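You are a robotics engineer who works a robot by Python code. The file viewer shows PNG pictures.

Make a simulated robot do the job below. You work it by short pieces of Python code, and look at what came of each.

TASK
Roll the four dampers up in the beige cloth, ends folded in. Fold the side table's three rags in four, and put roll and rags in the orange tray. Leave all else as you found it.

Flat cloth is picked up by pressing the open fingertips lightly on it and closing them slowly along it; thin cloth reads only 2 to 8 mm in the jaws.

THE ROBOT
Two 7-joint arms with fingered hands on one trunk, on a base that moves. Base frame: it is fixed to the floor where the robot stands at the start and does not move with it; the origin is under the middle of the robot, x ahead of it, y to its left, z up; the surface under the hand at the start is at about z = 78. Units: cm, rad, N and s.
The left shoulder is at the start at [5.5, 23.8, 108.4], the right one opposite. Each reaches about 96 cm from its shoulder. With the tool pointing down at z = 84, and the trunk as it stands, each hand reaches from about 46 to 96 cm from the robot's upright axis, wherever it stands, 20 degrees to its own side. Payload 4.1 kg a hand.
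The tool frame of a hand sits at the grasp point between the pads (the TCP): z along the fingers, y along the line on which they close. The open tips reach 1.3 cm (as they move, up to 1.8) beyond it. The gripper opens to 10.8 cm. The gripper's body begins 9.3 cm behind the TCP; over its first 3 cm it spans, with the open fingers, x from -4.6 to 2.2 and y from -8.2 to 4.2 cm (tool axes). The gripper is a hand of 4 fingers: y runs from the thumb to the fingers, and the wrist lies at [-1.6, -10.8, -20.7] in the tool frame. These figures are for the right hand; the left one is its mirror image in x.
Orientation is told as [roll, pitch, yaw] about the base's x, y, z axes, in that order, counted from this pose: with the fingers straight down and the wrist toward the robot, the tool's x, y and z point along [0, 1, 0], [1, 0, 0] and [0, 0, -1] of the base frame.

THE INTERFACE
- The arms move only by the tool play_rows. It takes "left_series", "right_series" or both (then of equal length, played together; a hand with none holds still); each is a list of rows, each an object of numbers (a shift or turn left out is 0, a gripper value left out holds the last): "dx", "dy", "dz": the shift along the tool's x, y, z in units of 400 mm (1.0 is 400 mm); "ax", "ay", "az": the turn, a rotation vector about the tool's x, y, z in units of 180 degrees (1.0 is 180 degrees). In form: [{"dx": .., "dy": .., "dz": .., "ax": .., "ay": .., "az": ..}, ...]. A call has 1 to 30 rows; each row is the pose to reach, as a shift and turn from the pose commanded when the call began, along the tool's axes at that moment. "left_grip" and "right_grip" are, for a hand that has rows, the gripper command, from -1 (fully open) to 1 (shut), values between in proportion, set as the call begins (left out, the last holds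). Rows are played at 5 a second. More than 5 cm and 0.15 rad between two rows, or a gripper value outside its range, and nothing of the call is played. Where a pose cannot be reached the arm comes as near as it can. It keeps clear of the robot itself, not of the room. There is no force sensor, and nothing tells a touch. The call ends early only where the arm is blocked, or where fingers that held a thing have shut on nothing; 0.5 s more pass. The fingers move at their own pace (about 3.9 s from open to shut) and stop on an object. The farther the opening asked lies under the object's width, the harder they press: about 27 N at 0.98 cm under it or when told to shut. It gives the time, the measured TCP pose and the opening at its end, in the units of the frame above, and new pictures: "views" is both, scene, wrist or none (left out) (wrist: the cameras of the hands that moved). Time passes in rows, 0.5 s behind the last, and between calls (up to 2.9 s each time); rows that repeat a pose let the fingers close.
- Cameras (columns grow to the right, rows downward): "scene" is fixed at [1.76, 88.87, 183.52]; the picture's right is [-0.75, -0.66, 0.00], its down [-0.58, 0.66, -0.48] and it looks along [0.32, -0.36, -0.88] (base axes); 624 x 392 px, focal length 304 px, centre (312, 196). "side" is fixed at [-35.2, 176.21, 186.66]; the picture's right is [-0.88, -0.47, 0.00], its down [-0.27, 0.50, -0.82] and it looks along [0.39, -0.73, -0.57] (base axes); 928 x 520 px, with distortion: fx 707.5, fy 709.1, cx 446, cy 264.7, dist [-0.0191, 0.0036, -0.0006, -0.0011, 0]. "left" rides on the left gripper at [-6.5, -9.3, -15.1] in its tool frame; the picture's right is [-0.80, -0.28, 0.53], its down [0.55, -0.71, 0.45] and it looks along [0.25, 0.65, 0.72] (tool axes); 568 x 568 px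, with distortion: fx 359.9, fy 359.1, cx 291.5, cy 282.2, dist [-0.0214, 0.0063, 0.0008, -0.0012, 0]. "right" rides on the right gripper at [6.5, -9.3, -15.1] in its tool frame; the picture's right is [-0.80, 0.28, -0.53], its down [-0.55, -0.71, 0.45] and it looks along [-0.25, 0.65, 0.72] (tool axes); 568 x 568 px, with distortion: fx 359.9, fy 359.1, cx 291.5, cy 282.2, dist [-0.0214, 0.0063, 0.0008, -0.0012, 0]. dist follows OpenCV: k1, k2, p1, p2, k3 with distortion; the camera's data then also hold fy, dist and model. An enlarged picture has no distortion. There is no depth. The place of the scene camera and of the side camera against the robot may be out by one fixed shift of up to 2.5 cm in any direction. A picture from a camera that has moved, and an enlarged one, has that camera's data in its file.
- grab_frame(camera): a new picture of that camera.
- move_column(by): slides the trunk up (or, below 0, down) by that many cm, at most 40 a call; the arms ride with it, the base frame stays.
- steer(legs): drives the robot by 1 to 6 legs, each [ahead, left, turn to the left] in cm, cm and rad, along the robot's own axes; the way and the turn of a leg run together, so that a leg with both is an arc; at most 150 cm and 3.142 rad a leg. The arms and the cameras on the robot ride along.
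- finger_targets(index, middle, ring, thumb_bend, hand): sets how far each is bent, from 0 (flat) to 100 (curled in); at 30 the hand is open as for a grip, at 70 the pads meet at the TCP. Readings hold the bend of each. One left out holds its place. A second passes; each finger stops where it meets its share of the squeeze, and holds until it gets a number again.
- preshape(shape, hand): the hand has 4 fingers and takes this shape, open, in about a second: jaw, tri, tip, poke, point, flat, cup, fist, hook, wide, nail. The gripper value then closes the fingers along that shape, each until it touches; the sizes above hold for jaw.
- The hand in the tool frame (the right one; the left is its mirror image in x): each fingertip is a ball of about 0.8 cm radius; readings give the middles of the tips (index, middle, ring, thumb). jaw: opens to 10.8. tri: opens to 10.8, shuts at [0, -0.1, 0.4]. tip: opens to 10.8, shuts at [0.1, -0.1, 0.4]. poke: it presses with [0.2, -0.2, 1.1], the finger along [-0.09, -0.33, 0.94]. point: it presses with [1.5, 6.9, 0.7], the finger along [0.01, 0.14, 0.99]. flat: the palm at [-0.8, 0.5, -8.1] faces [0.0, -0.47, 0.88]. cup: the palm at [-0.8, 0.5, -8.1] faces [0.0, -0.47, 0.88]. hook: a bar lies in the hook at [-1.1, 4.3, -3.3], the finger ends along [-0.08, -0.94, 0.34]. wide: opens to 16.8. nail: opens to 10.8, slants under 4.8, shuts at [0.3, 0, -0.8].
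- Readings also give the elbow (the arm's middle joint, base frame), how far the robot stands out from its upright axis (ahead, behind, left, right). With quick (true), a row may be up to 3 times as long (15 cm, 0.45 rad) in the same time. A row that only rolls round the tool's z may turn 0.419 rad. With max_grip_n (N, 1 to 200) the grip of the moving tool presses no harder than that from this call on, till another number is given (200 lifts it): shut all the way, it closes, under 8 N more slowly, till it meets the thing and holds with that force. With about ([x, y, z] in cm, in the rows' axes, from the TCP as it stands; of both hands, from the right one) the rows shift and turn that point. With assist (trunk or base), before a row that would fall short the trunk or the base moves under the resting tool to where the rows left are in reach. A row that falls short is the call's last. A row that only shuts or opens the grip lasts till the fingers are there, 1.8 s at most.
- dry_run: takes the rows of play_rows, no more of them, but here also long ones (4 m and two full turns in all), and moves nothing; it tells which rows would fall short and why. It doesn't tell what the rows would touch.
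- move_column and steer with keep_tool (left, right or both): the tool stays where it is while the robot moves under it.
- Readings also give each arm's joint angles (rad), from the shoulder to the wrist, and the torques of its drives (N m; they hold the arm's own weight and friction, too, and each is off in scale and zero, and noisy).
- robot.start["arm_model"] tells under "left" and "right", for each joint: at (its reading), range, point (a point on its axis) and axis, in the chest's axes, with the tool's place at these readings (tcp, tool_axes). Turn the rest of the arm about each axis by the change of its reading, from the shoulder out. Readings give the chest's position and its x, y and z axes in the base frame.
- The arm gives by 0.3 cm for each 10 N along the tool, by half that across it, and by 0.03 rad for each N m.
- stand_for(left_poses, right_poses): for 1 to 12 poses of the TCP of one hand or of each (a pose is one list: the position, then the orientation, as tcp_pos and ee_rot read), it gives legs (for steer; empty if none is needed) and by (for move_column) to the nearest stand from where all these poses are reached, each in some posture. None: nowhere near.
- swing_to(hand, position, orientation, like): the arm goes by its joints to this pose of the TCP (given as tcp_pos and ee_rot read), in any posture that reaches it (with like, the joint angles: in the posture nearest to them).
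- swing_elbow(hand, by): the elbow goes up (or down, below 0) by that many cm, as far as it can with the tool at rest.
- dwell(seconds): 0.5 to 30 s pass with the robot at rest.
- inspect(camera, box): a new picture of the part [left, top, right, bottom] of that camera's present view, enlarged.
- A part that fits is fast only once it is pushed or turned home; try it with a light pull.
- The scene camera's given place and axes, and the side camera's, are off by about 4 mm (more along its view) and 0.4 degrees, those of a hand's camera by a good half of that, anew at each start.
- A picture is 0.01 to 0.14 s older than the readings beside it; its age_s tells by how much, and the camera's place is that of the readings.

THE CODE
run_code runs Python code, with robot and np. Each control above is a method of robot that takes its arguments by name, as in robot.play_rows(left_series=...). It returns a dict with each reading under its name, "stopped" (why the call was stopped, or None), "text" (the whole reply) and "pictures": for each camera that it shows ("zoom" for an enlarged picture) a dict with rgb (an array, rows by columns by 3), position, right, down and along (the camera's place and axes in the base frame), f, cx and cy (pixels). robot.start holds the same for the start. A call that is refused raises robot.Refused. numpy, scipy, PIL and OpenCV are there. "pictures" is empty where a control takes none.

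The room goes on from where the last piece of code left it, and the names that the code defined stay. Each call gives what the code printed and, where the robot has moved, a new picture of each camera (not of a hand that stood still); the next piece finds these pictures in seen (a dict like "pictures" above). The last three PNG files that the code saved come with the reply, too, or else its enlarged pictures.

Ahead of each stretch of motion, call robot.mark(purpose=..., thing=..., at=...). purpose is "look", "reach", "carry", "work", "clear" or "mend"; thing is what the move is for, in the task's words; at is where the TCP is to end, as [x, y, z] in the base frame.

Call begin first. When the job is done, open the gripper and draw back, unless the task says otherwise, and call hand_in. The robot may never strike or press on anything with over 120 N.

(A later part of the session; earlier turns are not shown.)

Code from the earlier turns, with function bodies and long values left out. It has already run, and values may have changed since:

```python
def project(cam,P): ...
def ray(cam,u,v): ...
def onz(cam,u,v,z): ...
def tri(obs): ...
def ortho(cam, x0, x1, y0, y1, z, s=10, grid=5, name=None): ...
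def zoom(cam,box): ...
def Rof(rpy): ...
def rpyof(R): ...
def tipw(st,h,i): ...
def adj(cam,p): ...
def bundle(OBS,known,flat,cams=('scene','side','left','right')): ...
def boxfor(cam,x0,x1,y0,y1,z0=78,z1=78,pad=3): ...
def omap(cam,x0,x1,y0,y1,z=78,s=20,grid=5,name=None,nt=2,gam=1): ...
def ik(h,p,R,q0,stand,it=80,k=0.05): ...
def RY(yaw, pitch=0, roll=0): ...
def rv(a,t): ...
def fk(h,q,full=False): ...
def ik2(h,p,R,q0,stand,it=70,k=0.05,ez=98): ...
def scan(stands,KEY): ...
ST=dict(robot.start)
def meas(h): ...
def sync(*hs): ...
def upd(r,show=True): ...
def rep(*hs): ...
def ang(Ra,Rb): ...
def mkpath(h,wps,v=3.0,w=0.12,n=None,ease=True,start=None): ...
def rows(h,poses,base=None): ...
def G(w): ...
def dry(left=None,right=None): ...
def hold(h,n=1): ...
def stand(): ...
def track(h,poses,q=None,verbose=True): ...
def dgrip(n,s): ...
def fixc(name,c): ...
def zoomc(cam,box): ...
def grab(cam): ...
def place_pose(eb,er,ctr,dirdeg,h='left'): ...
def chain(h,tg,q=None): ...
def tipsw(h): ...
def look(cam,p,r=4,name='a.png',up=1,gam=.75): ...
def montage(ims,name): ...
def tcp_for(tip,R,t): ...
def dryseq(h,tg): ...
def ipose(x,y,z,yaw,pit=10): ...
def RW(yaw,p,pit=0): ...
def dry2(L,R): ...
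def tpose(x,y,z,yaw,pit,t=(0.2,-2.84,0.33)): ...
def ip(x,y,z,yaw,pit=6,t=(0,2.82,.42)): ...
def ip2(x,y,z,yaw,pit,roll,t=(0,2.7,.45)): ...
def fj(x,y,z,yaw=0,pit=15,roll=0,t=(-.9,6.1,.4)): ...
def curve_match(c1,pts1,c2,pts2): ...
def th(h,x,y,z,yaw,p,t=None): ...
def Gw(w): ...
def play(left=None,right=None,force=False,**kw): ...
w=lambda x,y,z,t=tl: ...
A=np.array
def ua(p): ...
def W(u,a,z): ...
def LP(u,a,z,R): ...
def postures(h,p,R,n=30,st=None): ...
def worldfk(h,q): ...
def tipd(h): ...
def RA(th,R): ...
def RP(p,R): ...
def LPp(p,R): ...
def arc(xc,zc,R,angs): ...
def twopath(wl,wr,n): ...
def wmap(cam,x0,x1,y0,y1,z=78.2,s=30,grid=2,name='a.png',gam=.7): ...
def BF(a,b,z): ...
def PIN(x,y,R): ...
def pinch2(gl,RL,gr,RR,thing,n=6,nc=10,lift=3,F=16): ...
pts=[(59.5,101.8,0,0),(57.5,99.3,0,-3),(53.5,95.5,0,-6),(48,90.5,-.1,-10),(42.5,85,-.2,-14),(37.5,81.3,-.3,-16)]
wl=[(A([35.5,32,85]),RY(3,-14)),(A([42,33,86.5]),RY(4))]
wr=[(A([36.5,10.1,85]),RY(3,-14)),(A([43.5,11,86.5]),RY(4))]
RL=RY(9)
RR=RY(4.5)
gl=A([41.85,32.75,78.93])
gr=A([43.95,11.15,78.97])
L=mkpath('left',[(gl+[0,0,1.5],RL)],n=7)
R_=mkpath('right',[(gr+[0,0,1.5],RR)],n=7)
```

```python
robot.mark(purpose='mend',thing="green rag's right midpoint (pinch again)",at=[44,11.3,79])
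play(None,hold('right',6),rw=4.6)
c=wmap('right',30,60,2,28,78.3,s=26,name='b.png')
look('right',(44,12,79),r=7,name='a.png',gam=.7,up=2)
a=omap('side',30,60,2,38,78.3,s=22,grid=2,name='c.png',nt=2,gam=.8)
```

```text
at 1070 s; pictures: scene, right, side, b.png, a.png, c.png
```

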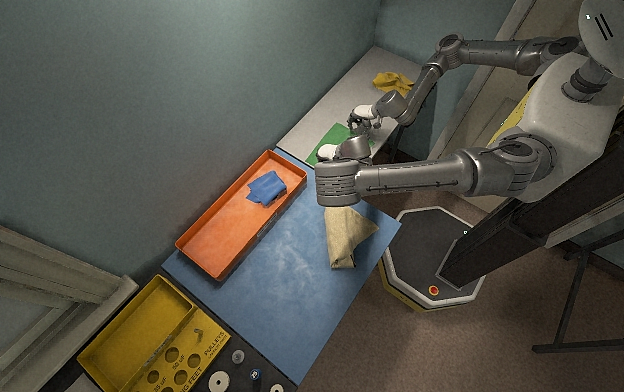

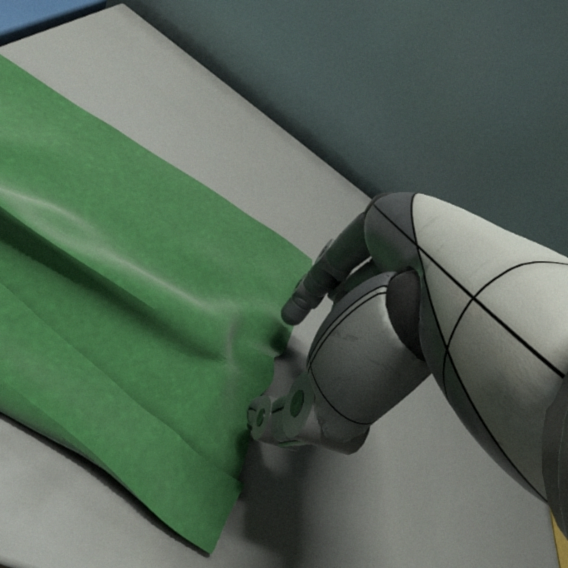

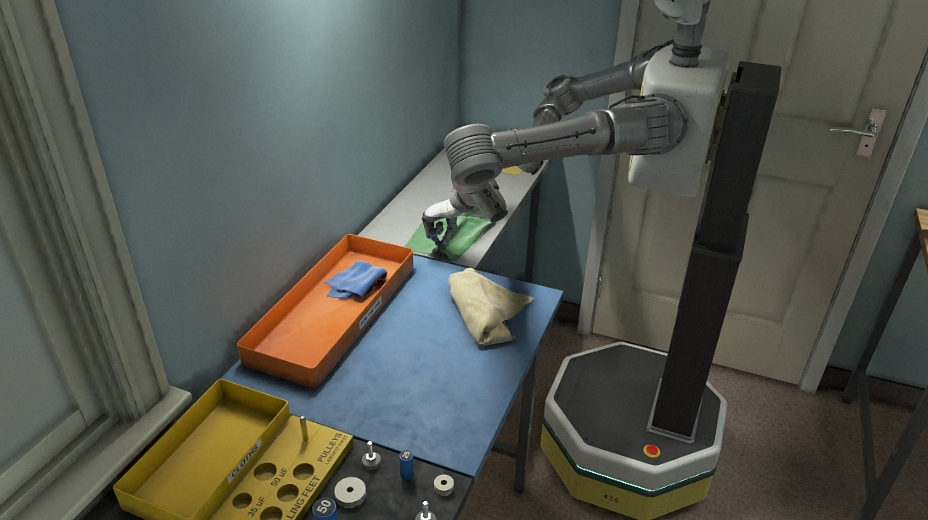

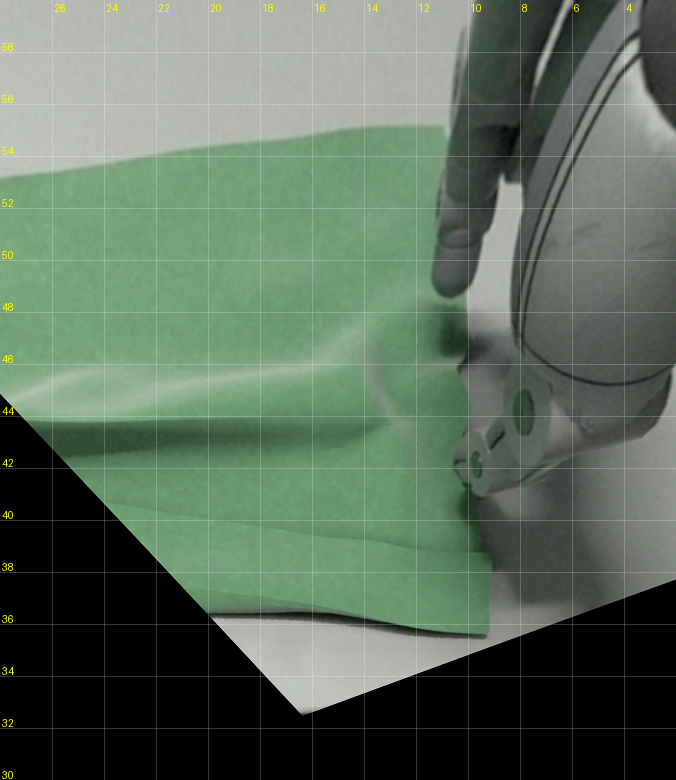

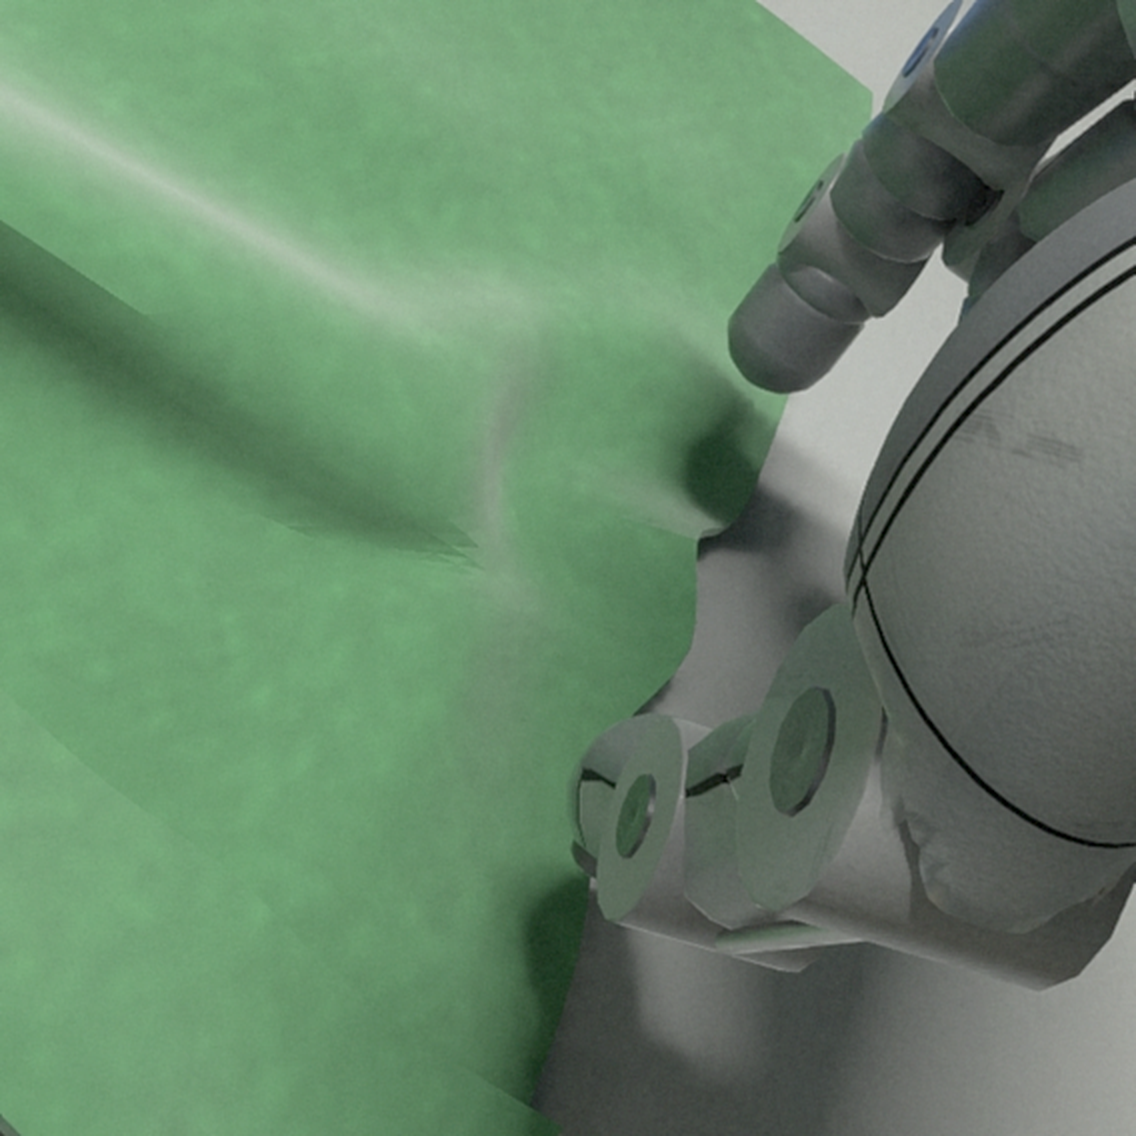

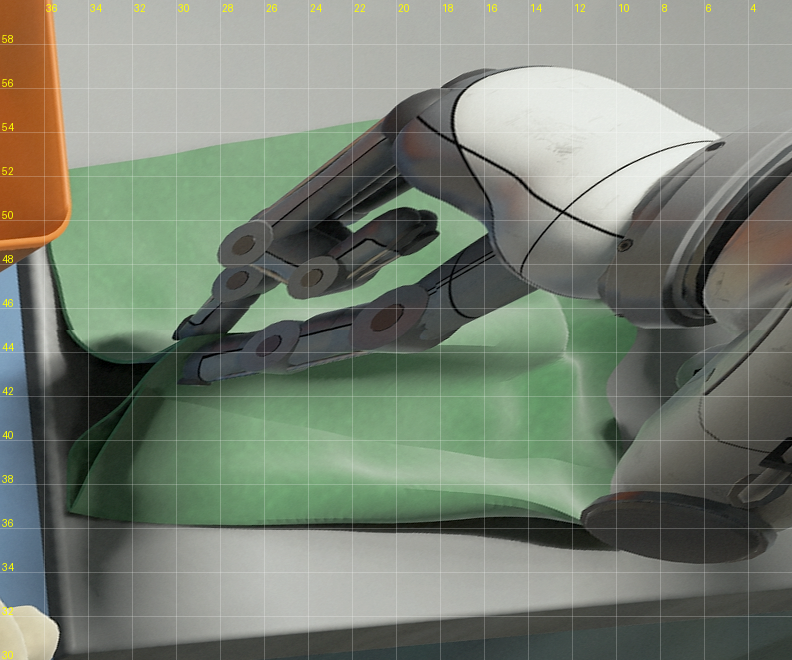

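```python
RR=RY(3);gr=A([43.45,12.1,78.93])
play(None,mkpath('right',[(gr+[0,0,1.2],RR),(gr,RR)],n=6));print(tipsw('right'))
play(None,hold('right',13),right_grip=1,max_grip_n=7);print(tipd('right'))
look('right',gr,r=6,name='b.png',gam=.7)
robot.mark(purpose='work',thing="green rag (first fold: lift by its middle)",at=list(gr+[0,0,3]))
play(None,hold('right',2)+mkpath('right',[(gr+[0,0,3],RR)],n=5),right_grip=1,max_grip_n=13);print(tipd('left'),tipd('right'))
look('right',gr+[0,0,2],r=7,name='a.png',gam=.7)
```

```text
[array([46.21, 12.34, 79.07]), array([40.86, 11.88, 79.11])]
1.77
1.39 1.42
at 1080 s; pictures: scene, right, side, b.png, a.png
```

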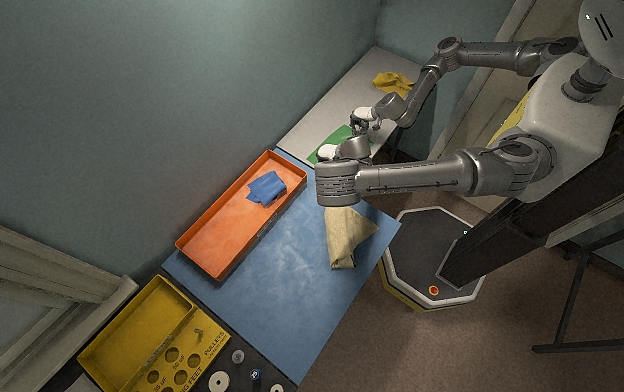

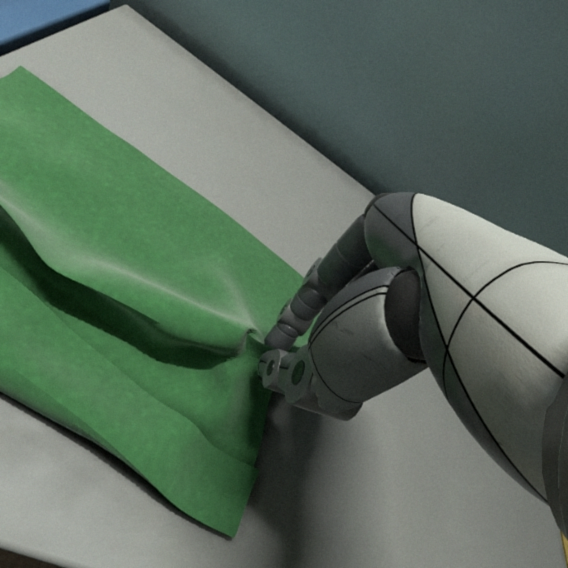

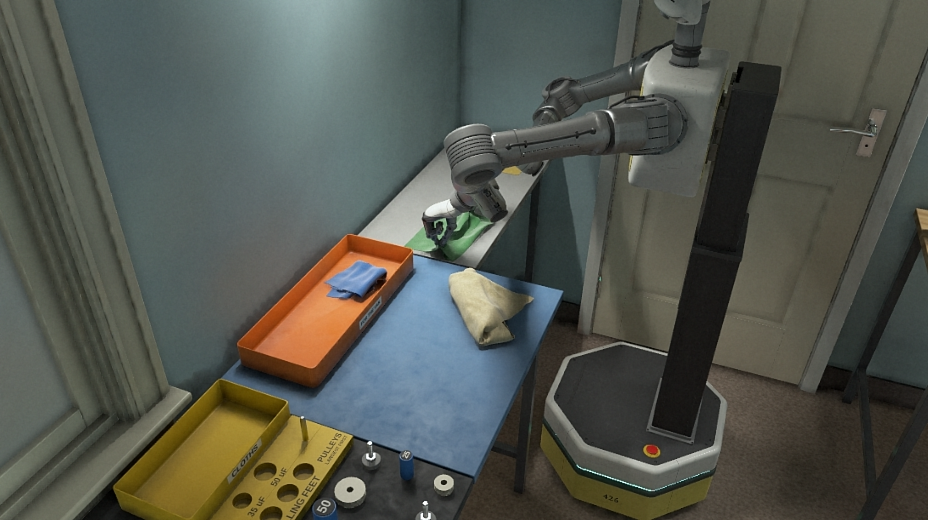

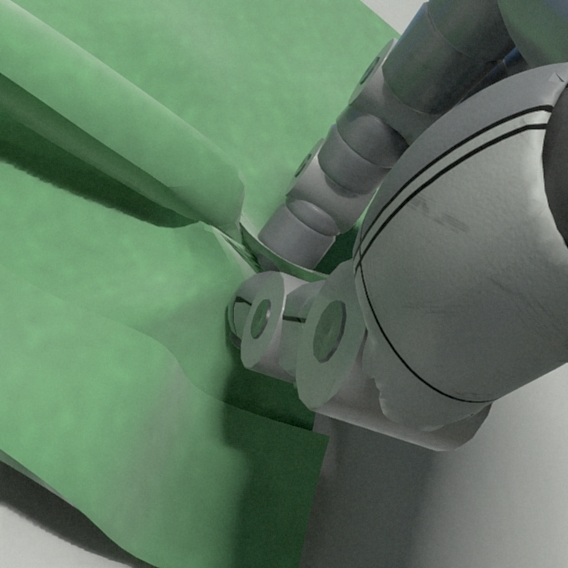

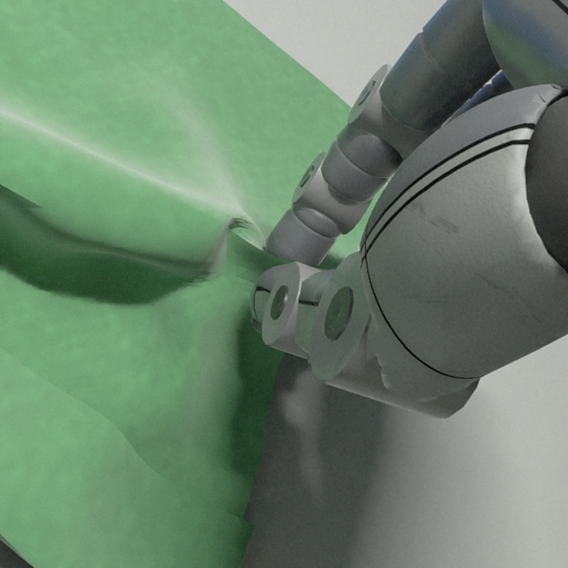

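```python
robot.mark(purpose='work',thing="green rag (first fold: lift by its middle)",at=[38.5,32.3,95])
wl=[(A([41,32.8,88.5]),RY(5)),(A([38.5,32.4,95]),RY(3,4))];wr=[(A([42.3,11.35,88.5]),RY(3)),(A([39.5,10.75,95]),RY(3,4))]
L,R_=twopath(wl,wr,12);play(L,R_)
print(tipd('left'),tipd('right'),ST['right_elbow'])
look('side',(39,24,87),r=12,name='a.png');look('scene',(39,22,87),r=16,name='b.png',up=2)
```

```text
1.34 1.47 [32.2, -25.3, 112.1]
at 1083 s; pictures: scene, right, left, side, a.png, b.png
```

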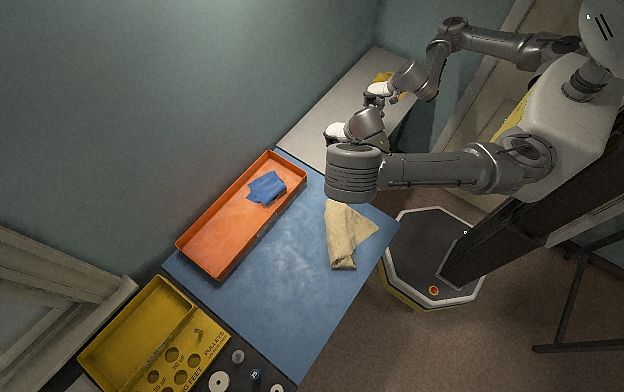

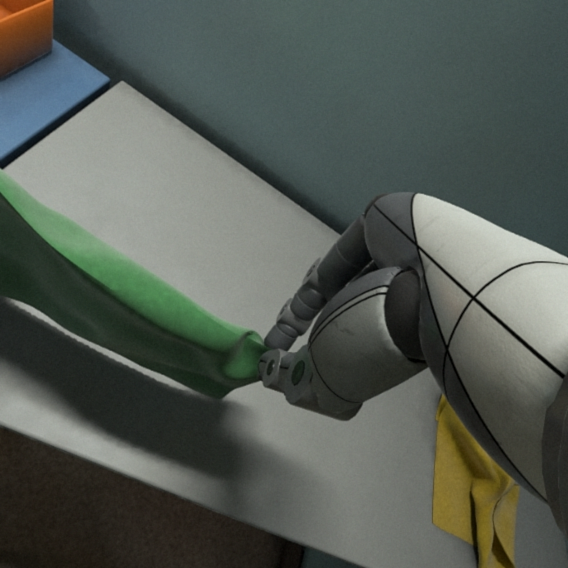

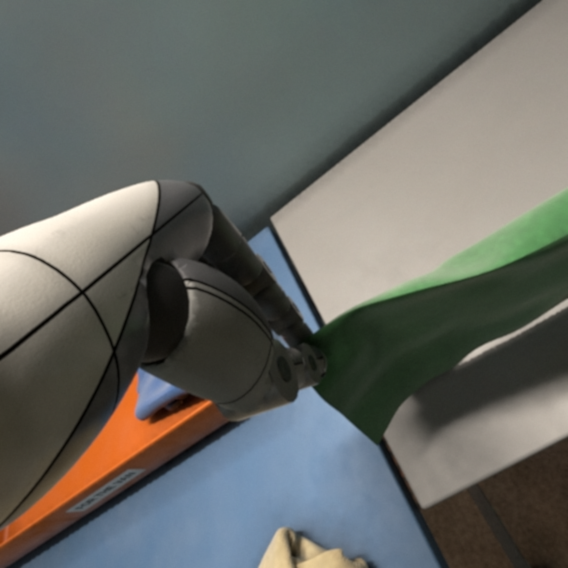

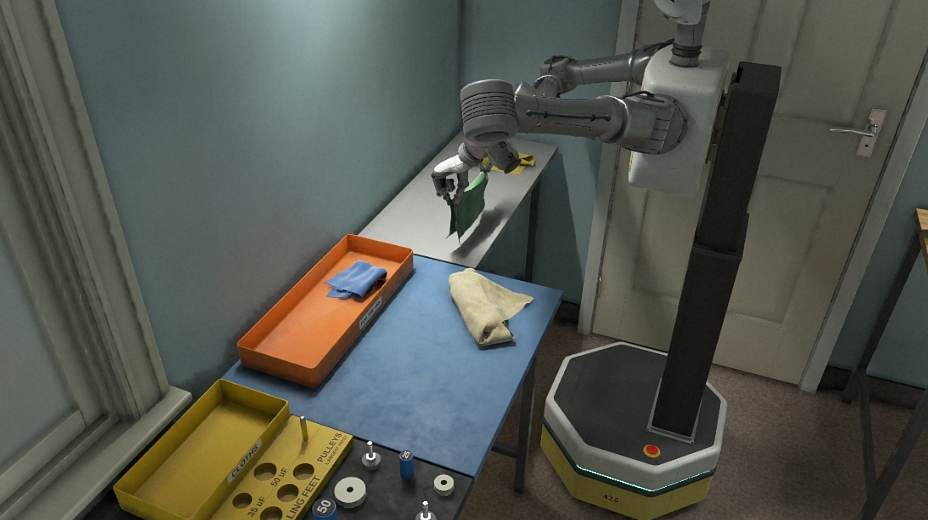

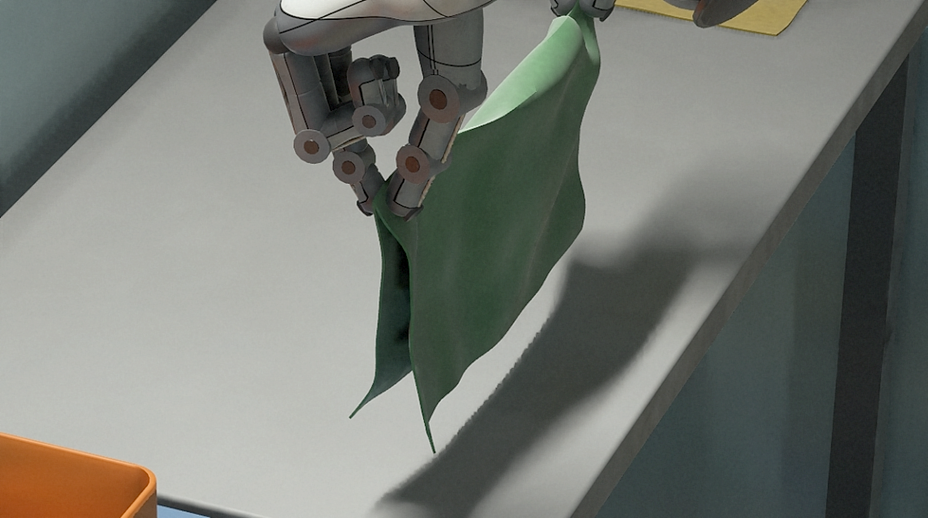

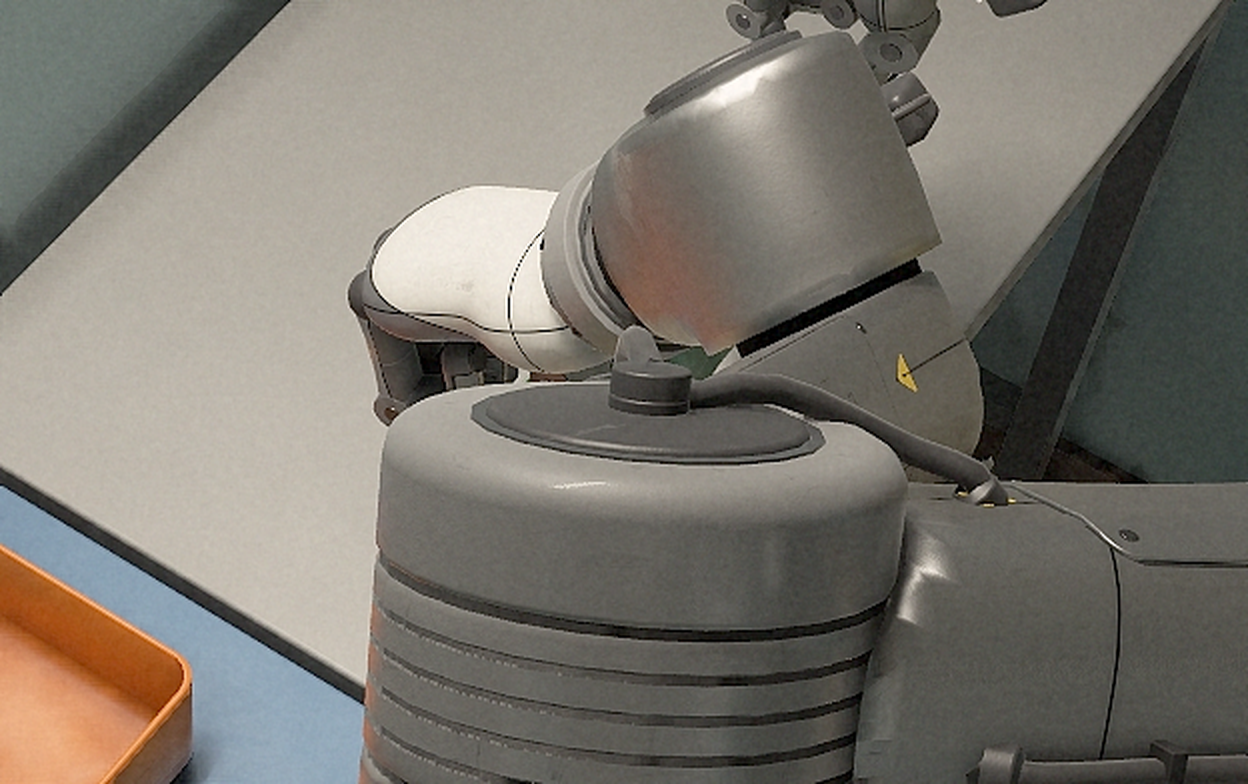

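```python
robot.mark(purpose='work',thing="green rag (first fold: lay it down doubled)",at=[39.5,32.3,80.7])
pts=[(47,95.5,.2,-5),(53.5,94,.4,-15),(53,91.7,.4,-20),(50,88.8,.3,-23),(46,85.2,.1,-25),(42,82,0,-25),(39.3,80.7,-.1,-25)]
wl=[(A([x-.4,32.4+dy,z]),RY(2,p)) for x,z,dy,p in pts];wr=[(A([x+.4,10.6+dy,z]),RY(2,p)) for x,z,dy,p in pts]
L,R_=twopath(wl,wr,30);play(L,R_)
print(tipd('left'),tipd('right'))
wmap('right',34,60,2,36,s=22,name='b.png')
wmap('left',34,60,6,40,s=22,name='c.png')
a=omap('side',34,60,6,40,78.2,s=26,grid=2,name='a.png',nt=2,gam=.8)
```

```text
1.34 1.42
at 1089 s; pictures: scene, right, left, side, b.png, c.png, a.png
```

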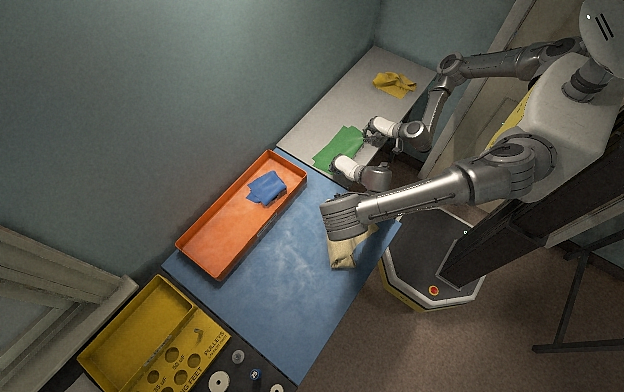

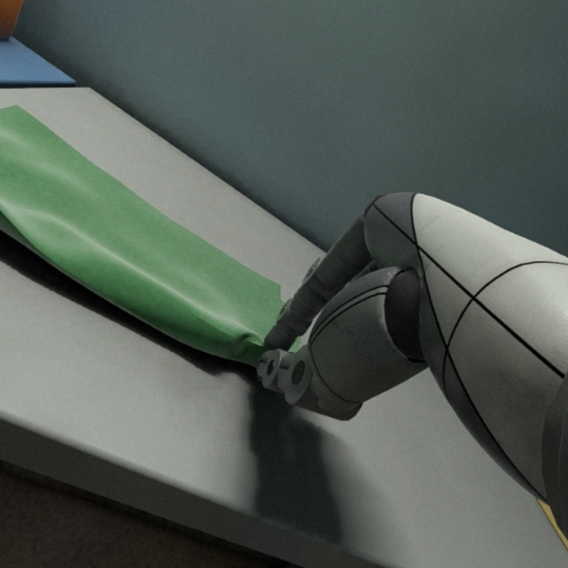

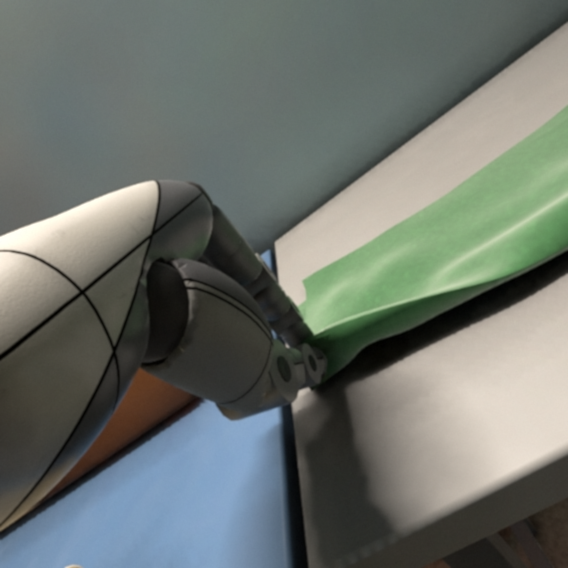

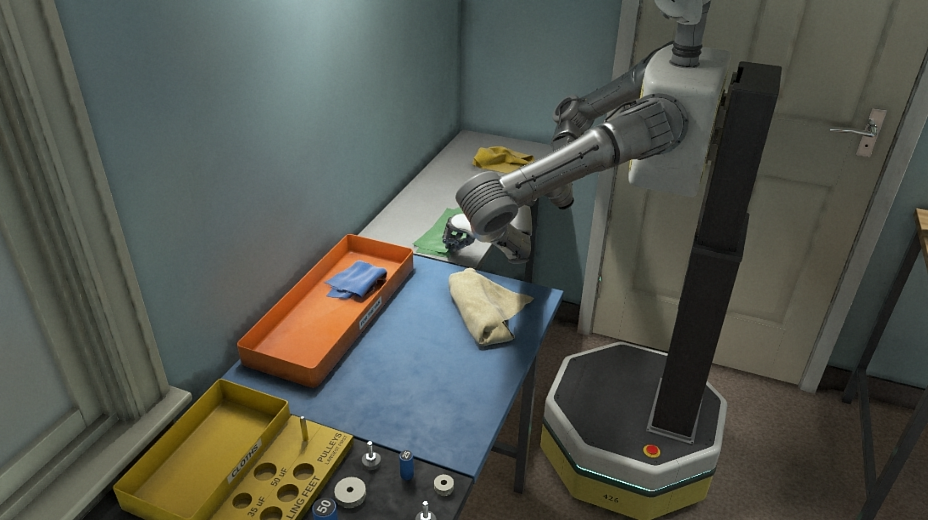

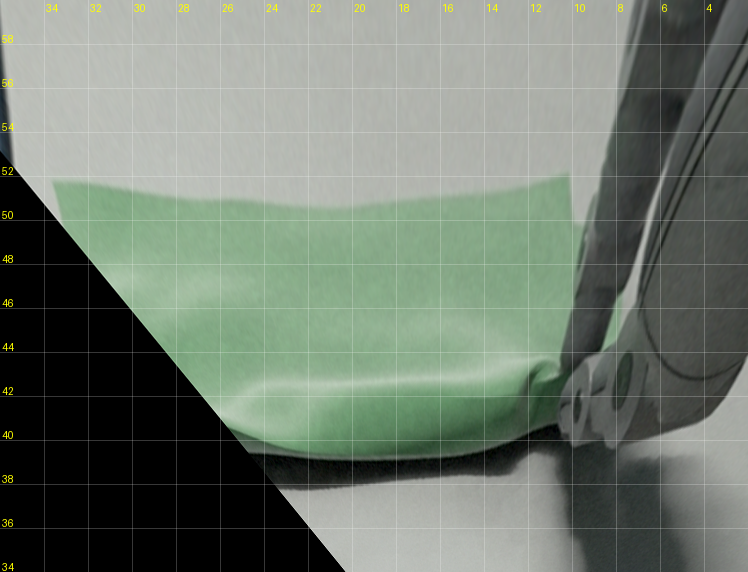

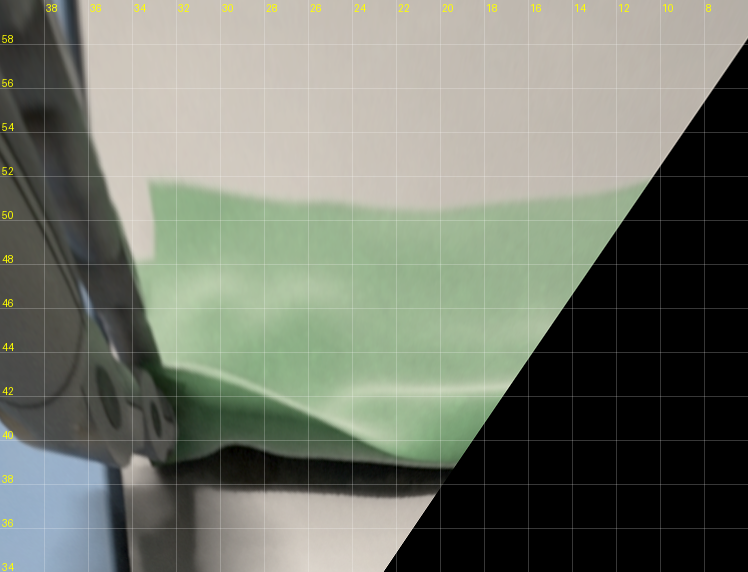

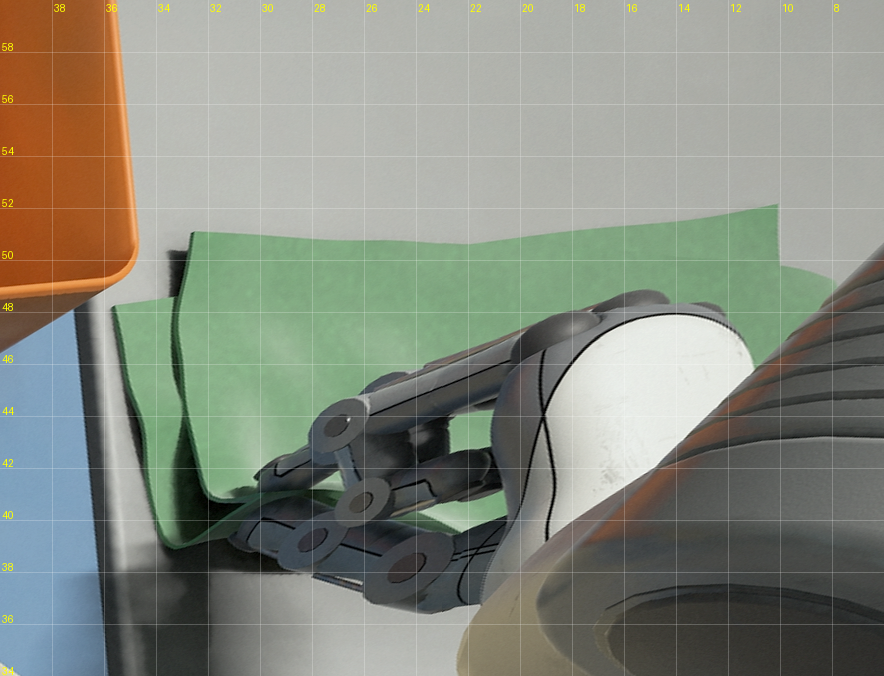

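```python
a=omap('scene',34,58,2,40,78.3,s=26,grid=2,name='a.png',nt=2,gam=.8)
look('side',(45,30,79),r=6,name='b.png',gam=.65)
look('right',(45,11,79),r=6,name='c.png',gam=.65,up=2)
```

```text
at 1089 s; pictures: a.png, b.png, c.png
```

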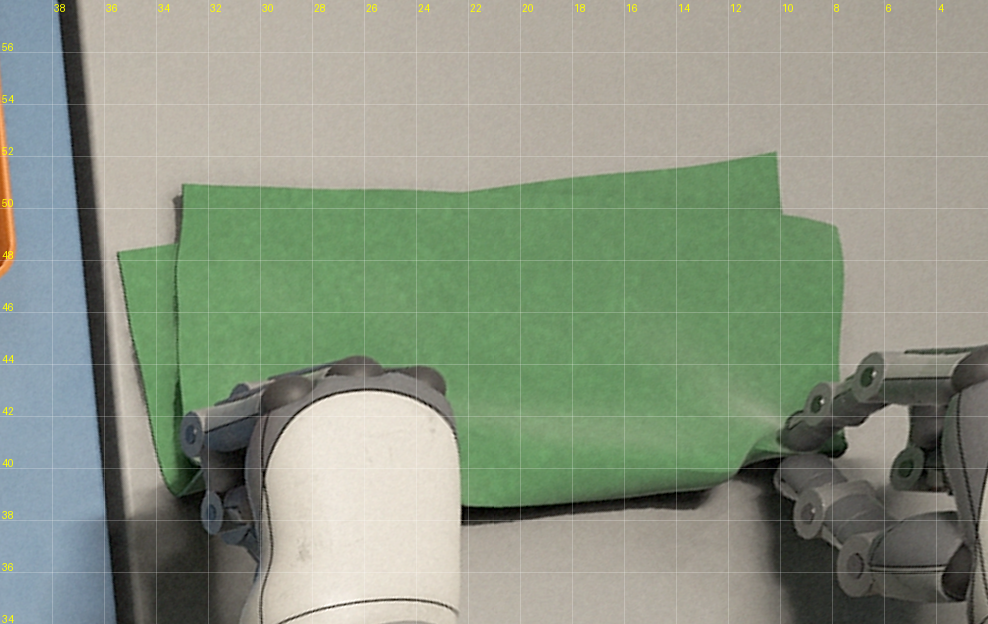

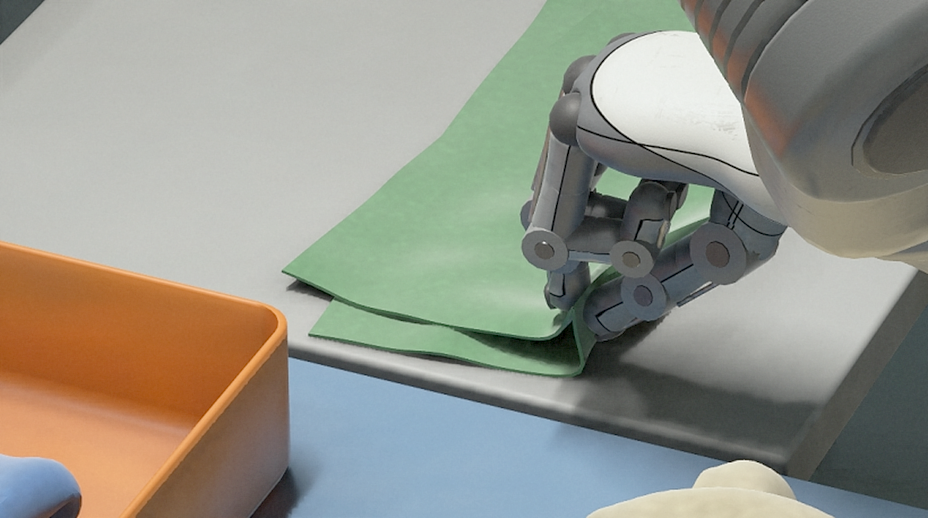

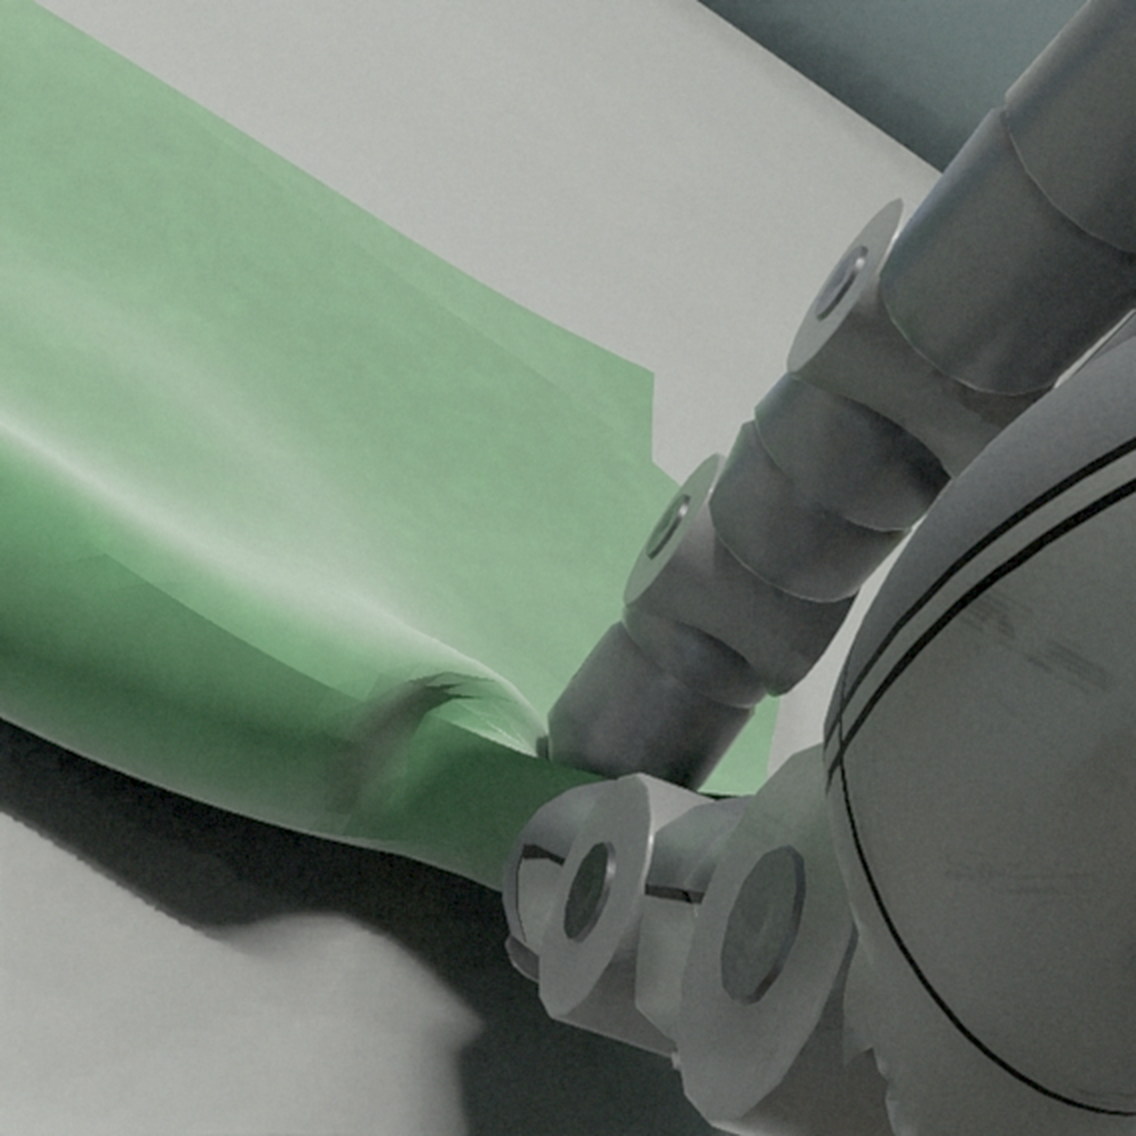

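```python
robot.mark(purpose='clear',thing="green rag",at=[39,32.3,86])
play(hold('left',4),hold('right',4),lw=2.5,rw=2.5)
robot.mark(purpose='reach',thing="middle of the doubled green rag",at=[44.5,22,85])
wl=[(A([38.5,32.3,85]),RY(-3,-18)),(A([41.5,29,87.5]),RY(-45,-5)),(A([44.5,21.7,85]),RY(-85))]
wr=[(A([39.5,10.3,85]),RY(1,-18)),(A([43,7,88]),RY(3,-8)),(A([46,5,88]),RY(5,-3))]
L,R_=twopath(wl,wr,22);play(L,R_,lw=5)
rep()
wmap('left',34,60,6,40,s=26,name='c.png')
a=omap('side',34,60,4,40,78.4,s=26,grid=2,name='a.png',nt=2,gam=.8)
look('right',(44,14,79),r=9,name='b.png',gam=.65,up=2)
```

```text
left [44.46 21.62 84.96] cmd [44.5 21.7 85. ] rpy [  0.     0.11 -84.91] w 4.65 elb [25.5, 51.5, 126.0] 
   tips [[-0.01, 3.35, 0.49], [1.04, -0.42, -5.02], [2.68, -0.78, -6.05], [0.32, -3.26, 0.25]] 
   q [1.496, 0.86, -2.115, 1.541, -0.305, 0.447, 1.504] tq [23.24, 6.12, 6.1, -0.9, 0.81, 0.03, -0.06]
right [45.95  4.94 87.98] cmd [46.  5. 88.] rpy [ 0.   -2.98  4.98] w 2.42 elb [28.8, -31.4, 108.9] 
   tips [[-0.05, 1.94, 0.4], [-0.88, -0.37, -5.15], [-2.7, -0.82, -5.98], [-0.09, -2.12, 0.36]] 
   q [0.997, 0.707, -1.384, 2.084, 0.374, -1.491, 1.634] tq [19.79, 6.1, 10.83, 4.93, -1.39, -0.12, -0.27]
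at 1096 s; pictures: scene, right, left, side, c.png, a.png, b.png
```

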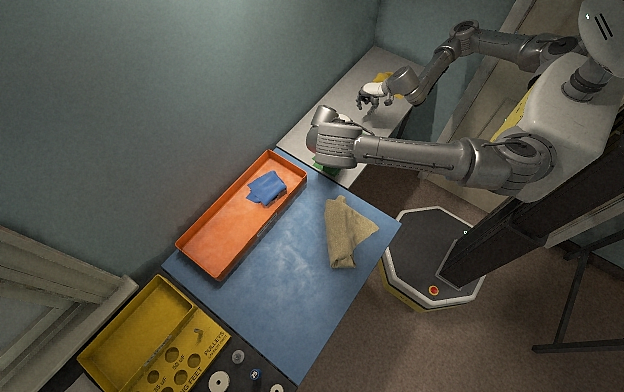

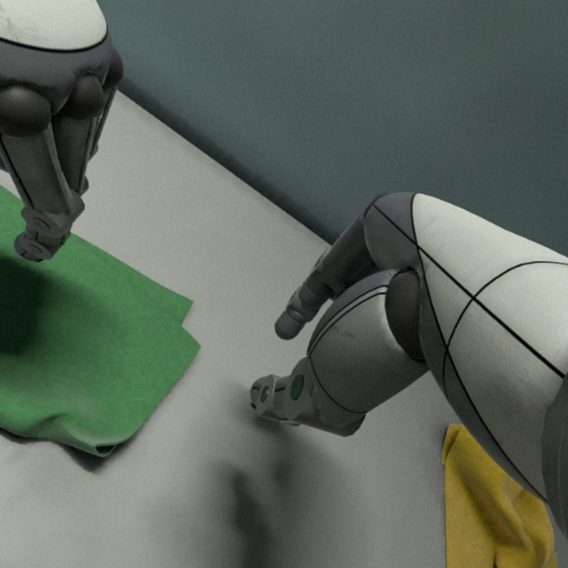

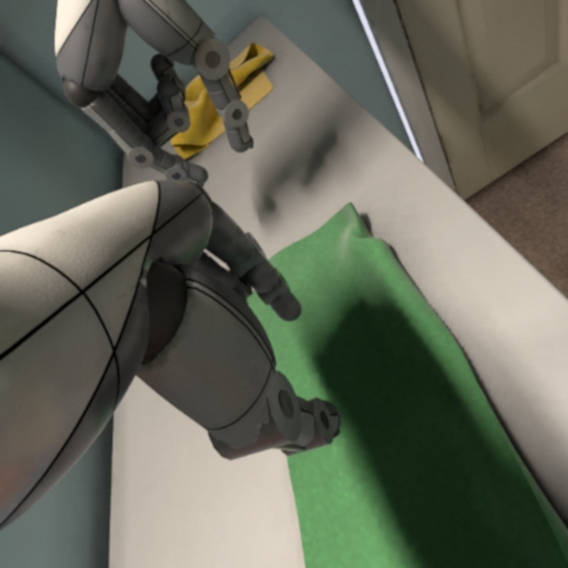

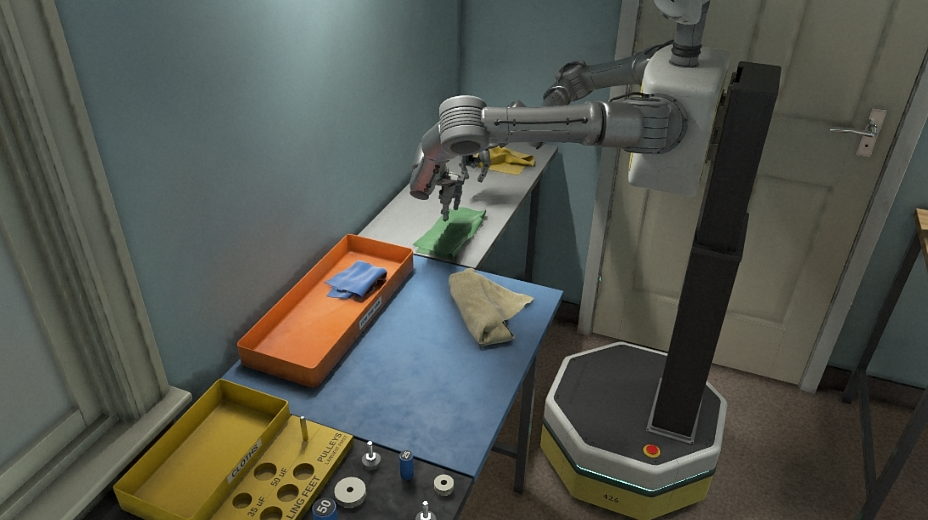

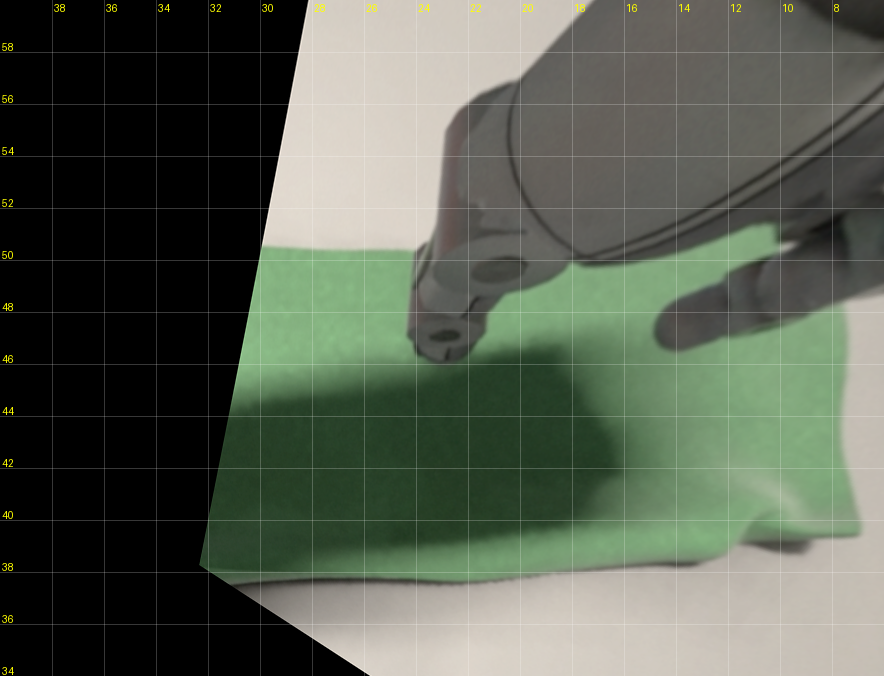

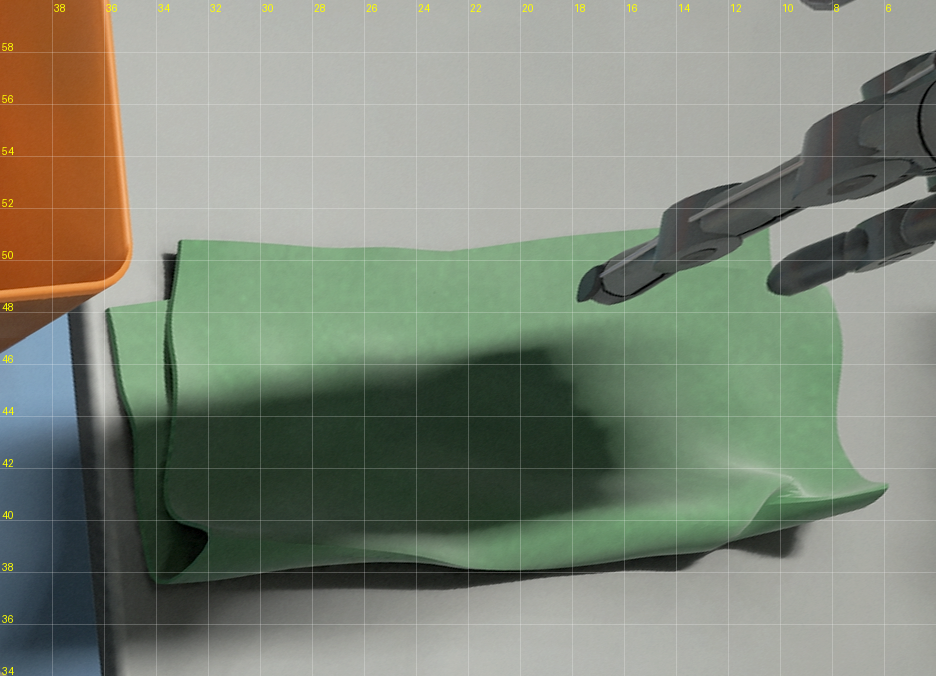

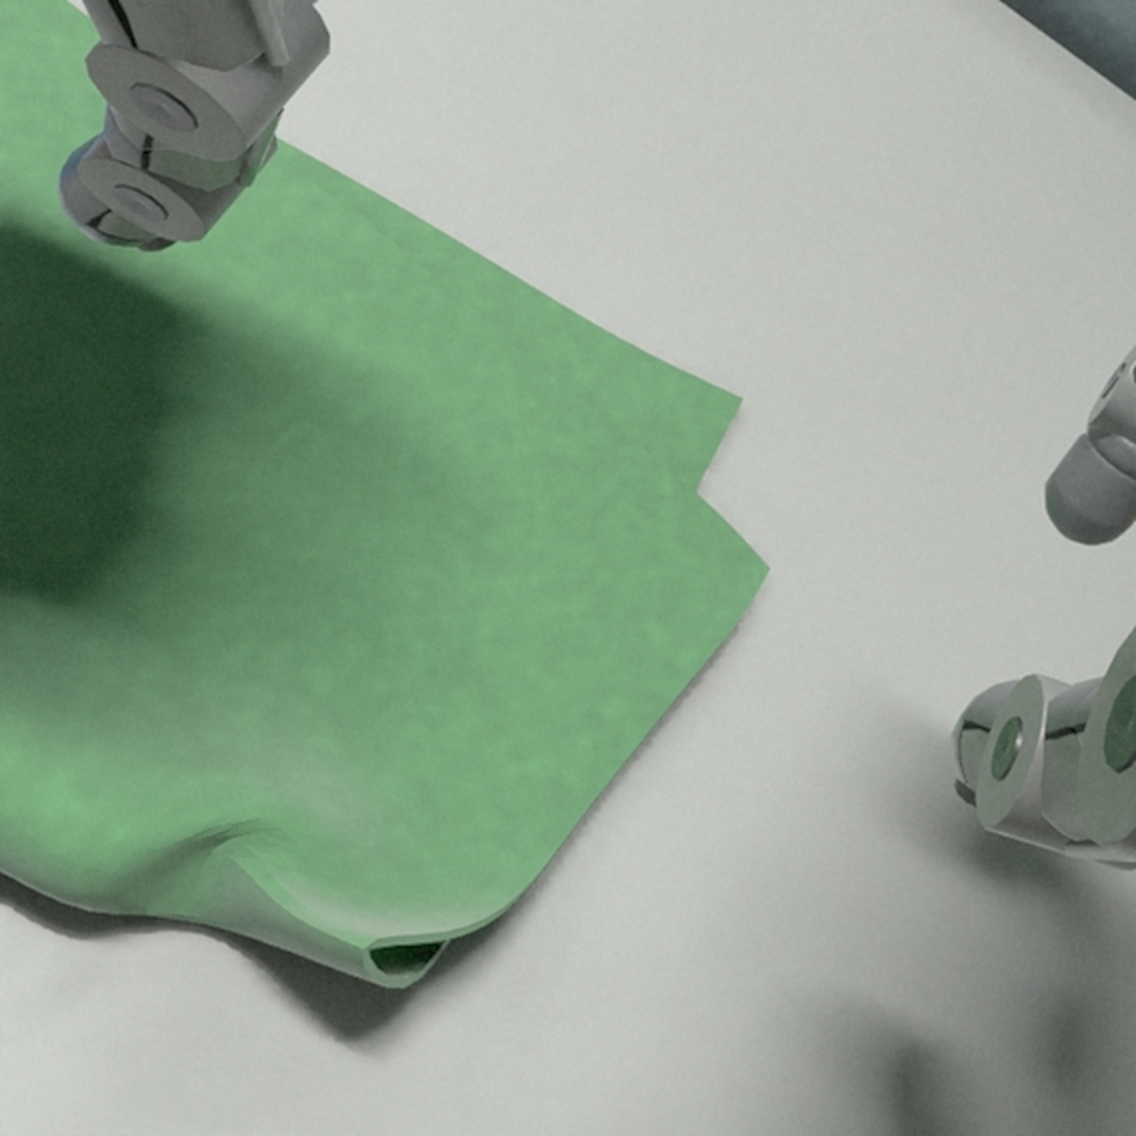

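```python
RL=RY(-84);gl=A([43.1,21.6,78.98])
play(mkpath('left',[(gl+[0,0,1.8],RL),(gl,RL)],n=8),None);print(tipsw('left'))
play(hold('left',12),None,left_grip=1,max_grip_n=10)
print(tipd('left'),tipsw('left'))
omap('side',34,60,4,40,78.4,s=26,grid=2,name='c.png',nt=2,gam=.8)
look('right',(44,17,79),r=9,name='b.png',gam=.65,up=2)
```

```text
[array([43.45, 18.23, 79.  ]), array([42.97, 24.89, 79.07])]
1.76 [array([43.08, 20.59, 79.1 ]), array([42.98, 22.35, 79.05])]
at 1104 s; pictures: scene, left, side, c.png, b.png
```

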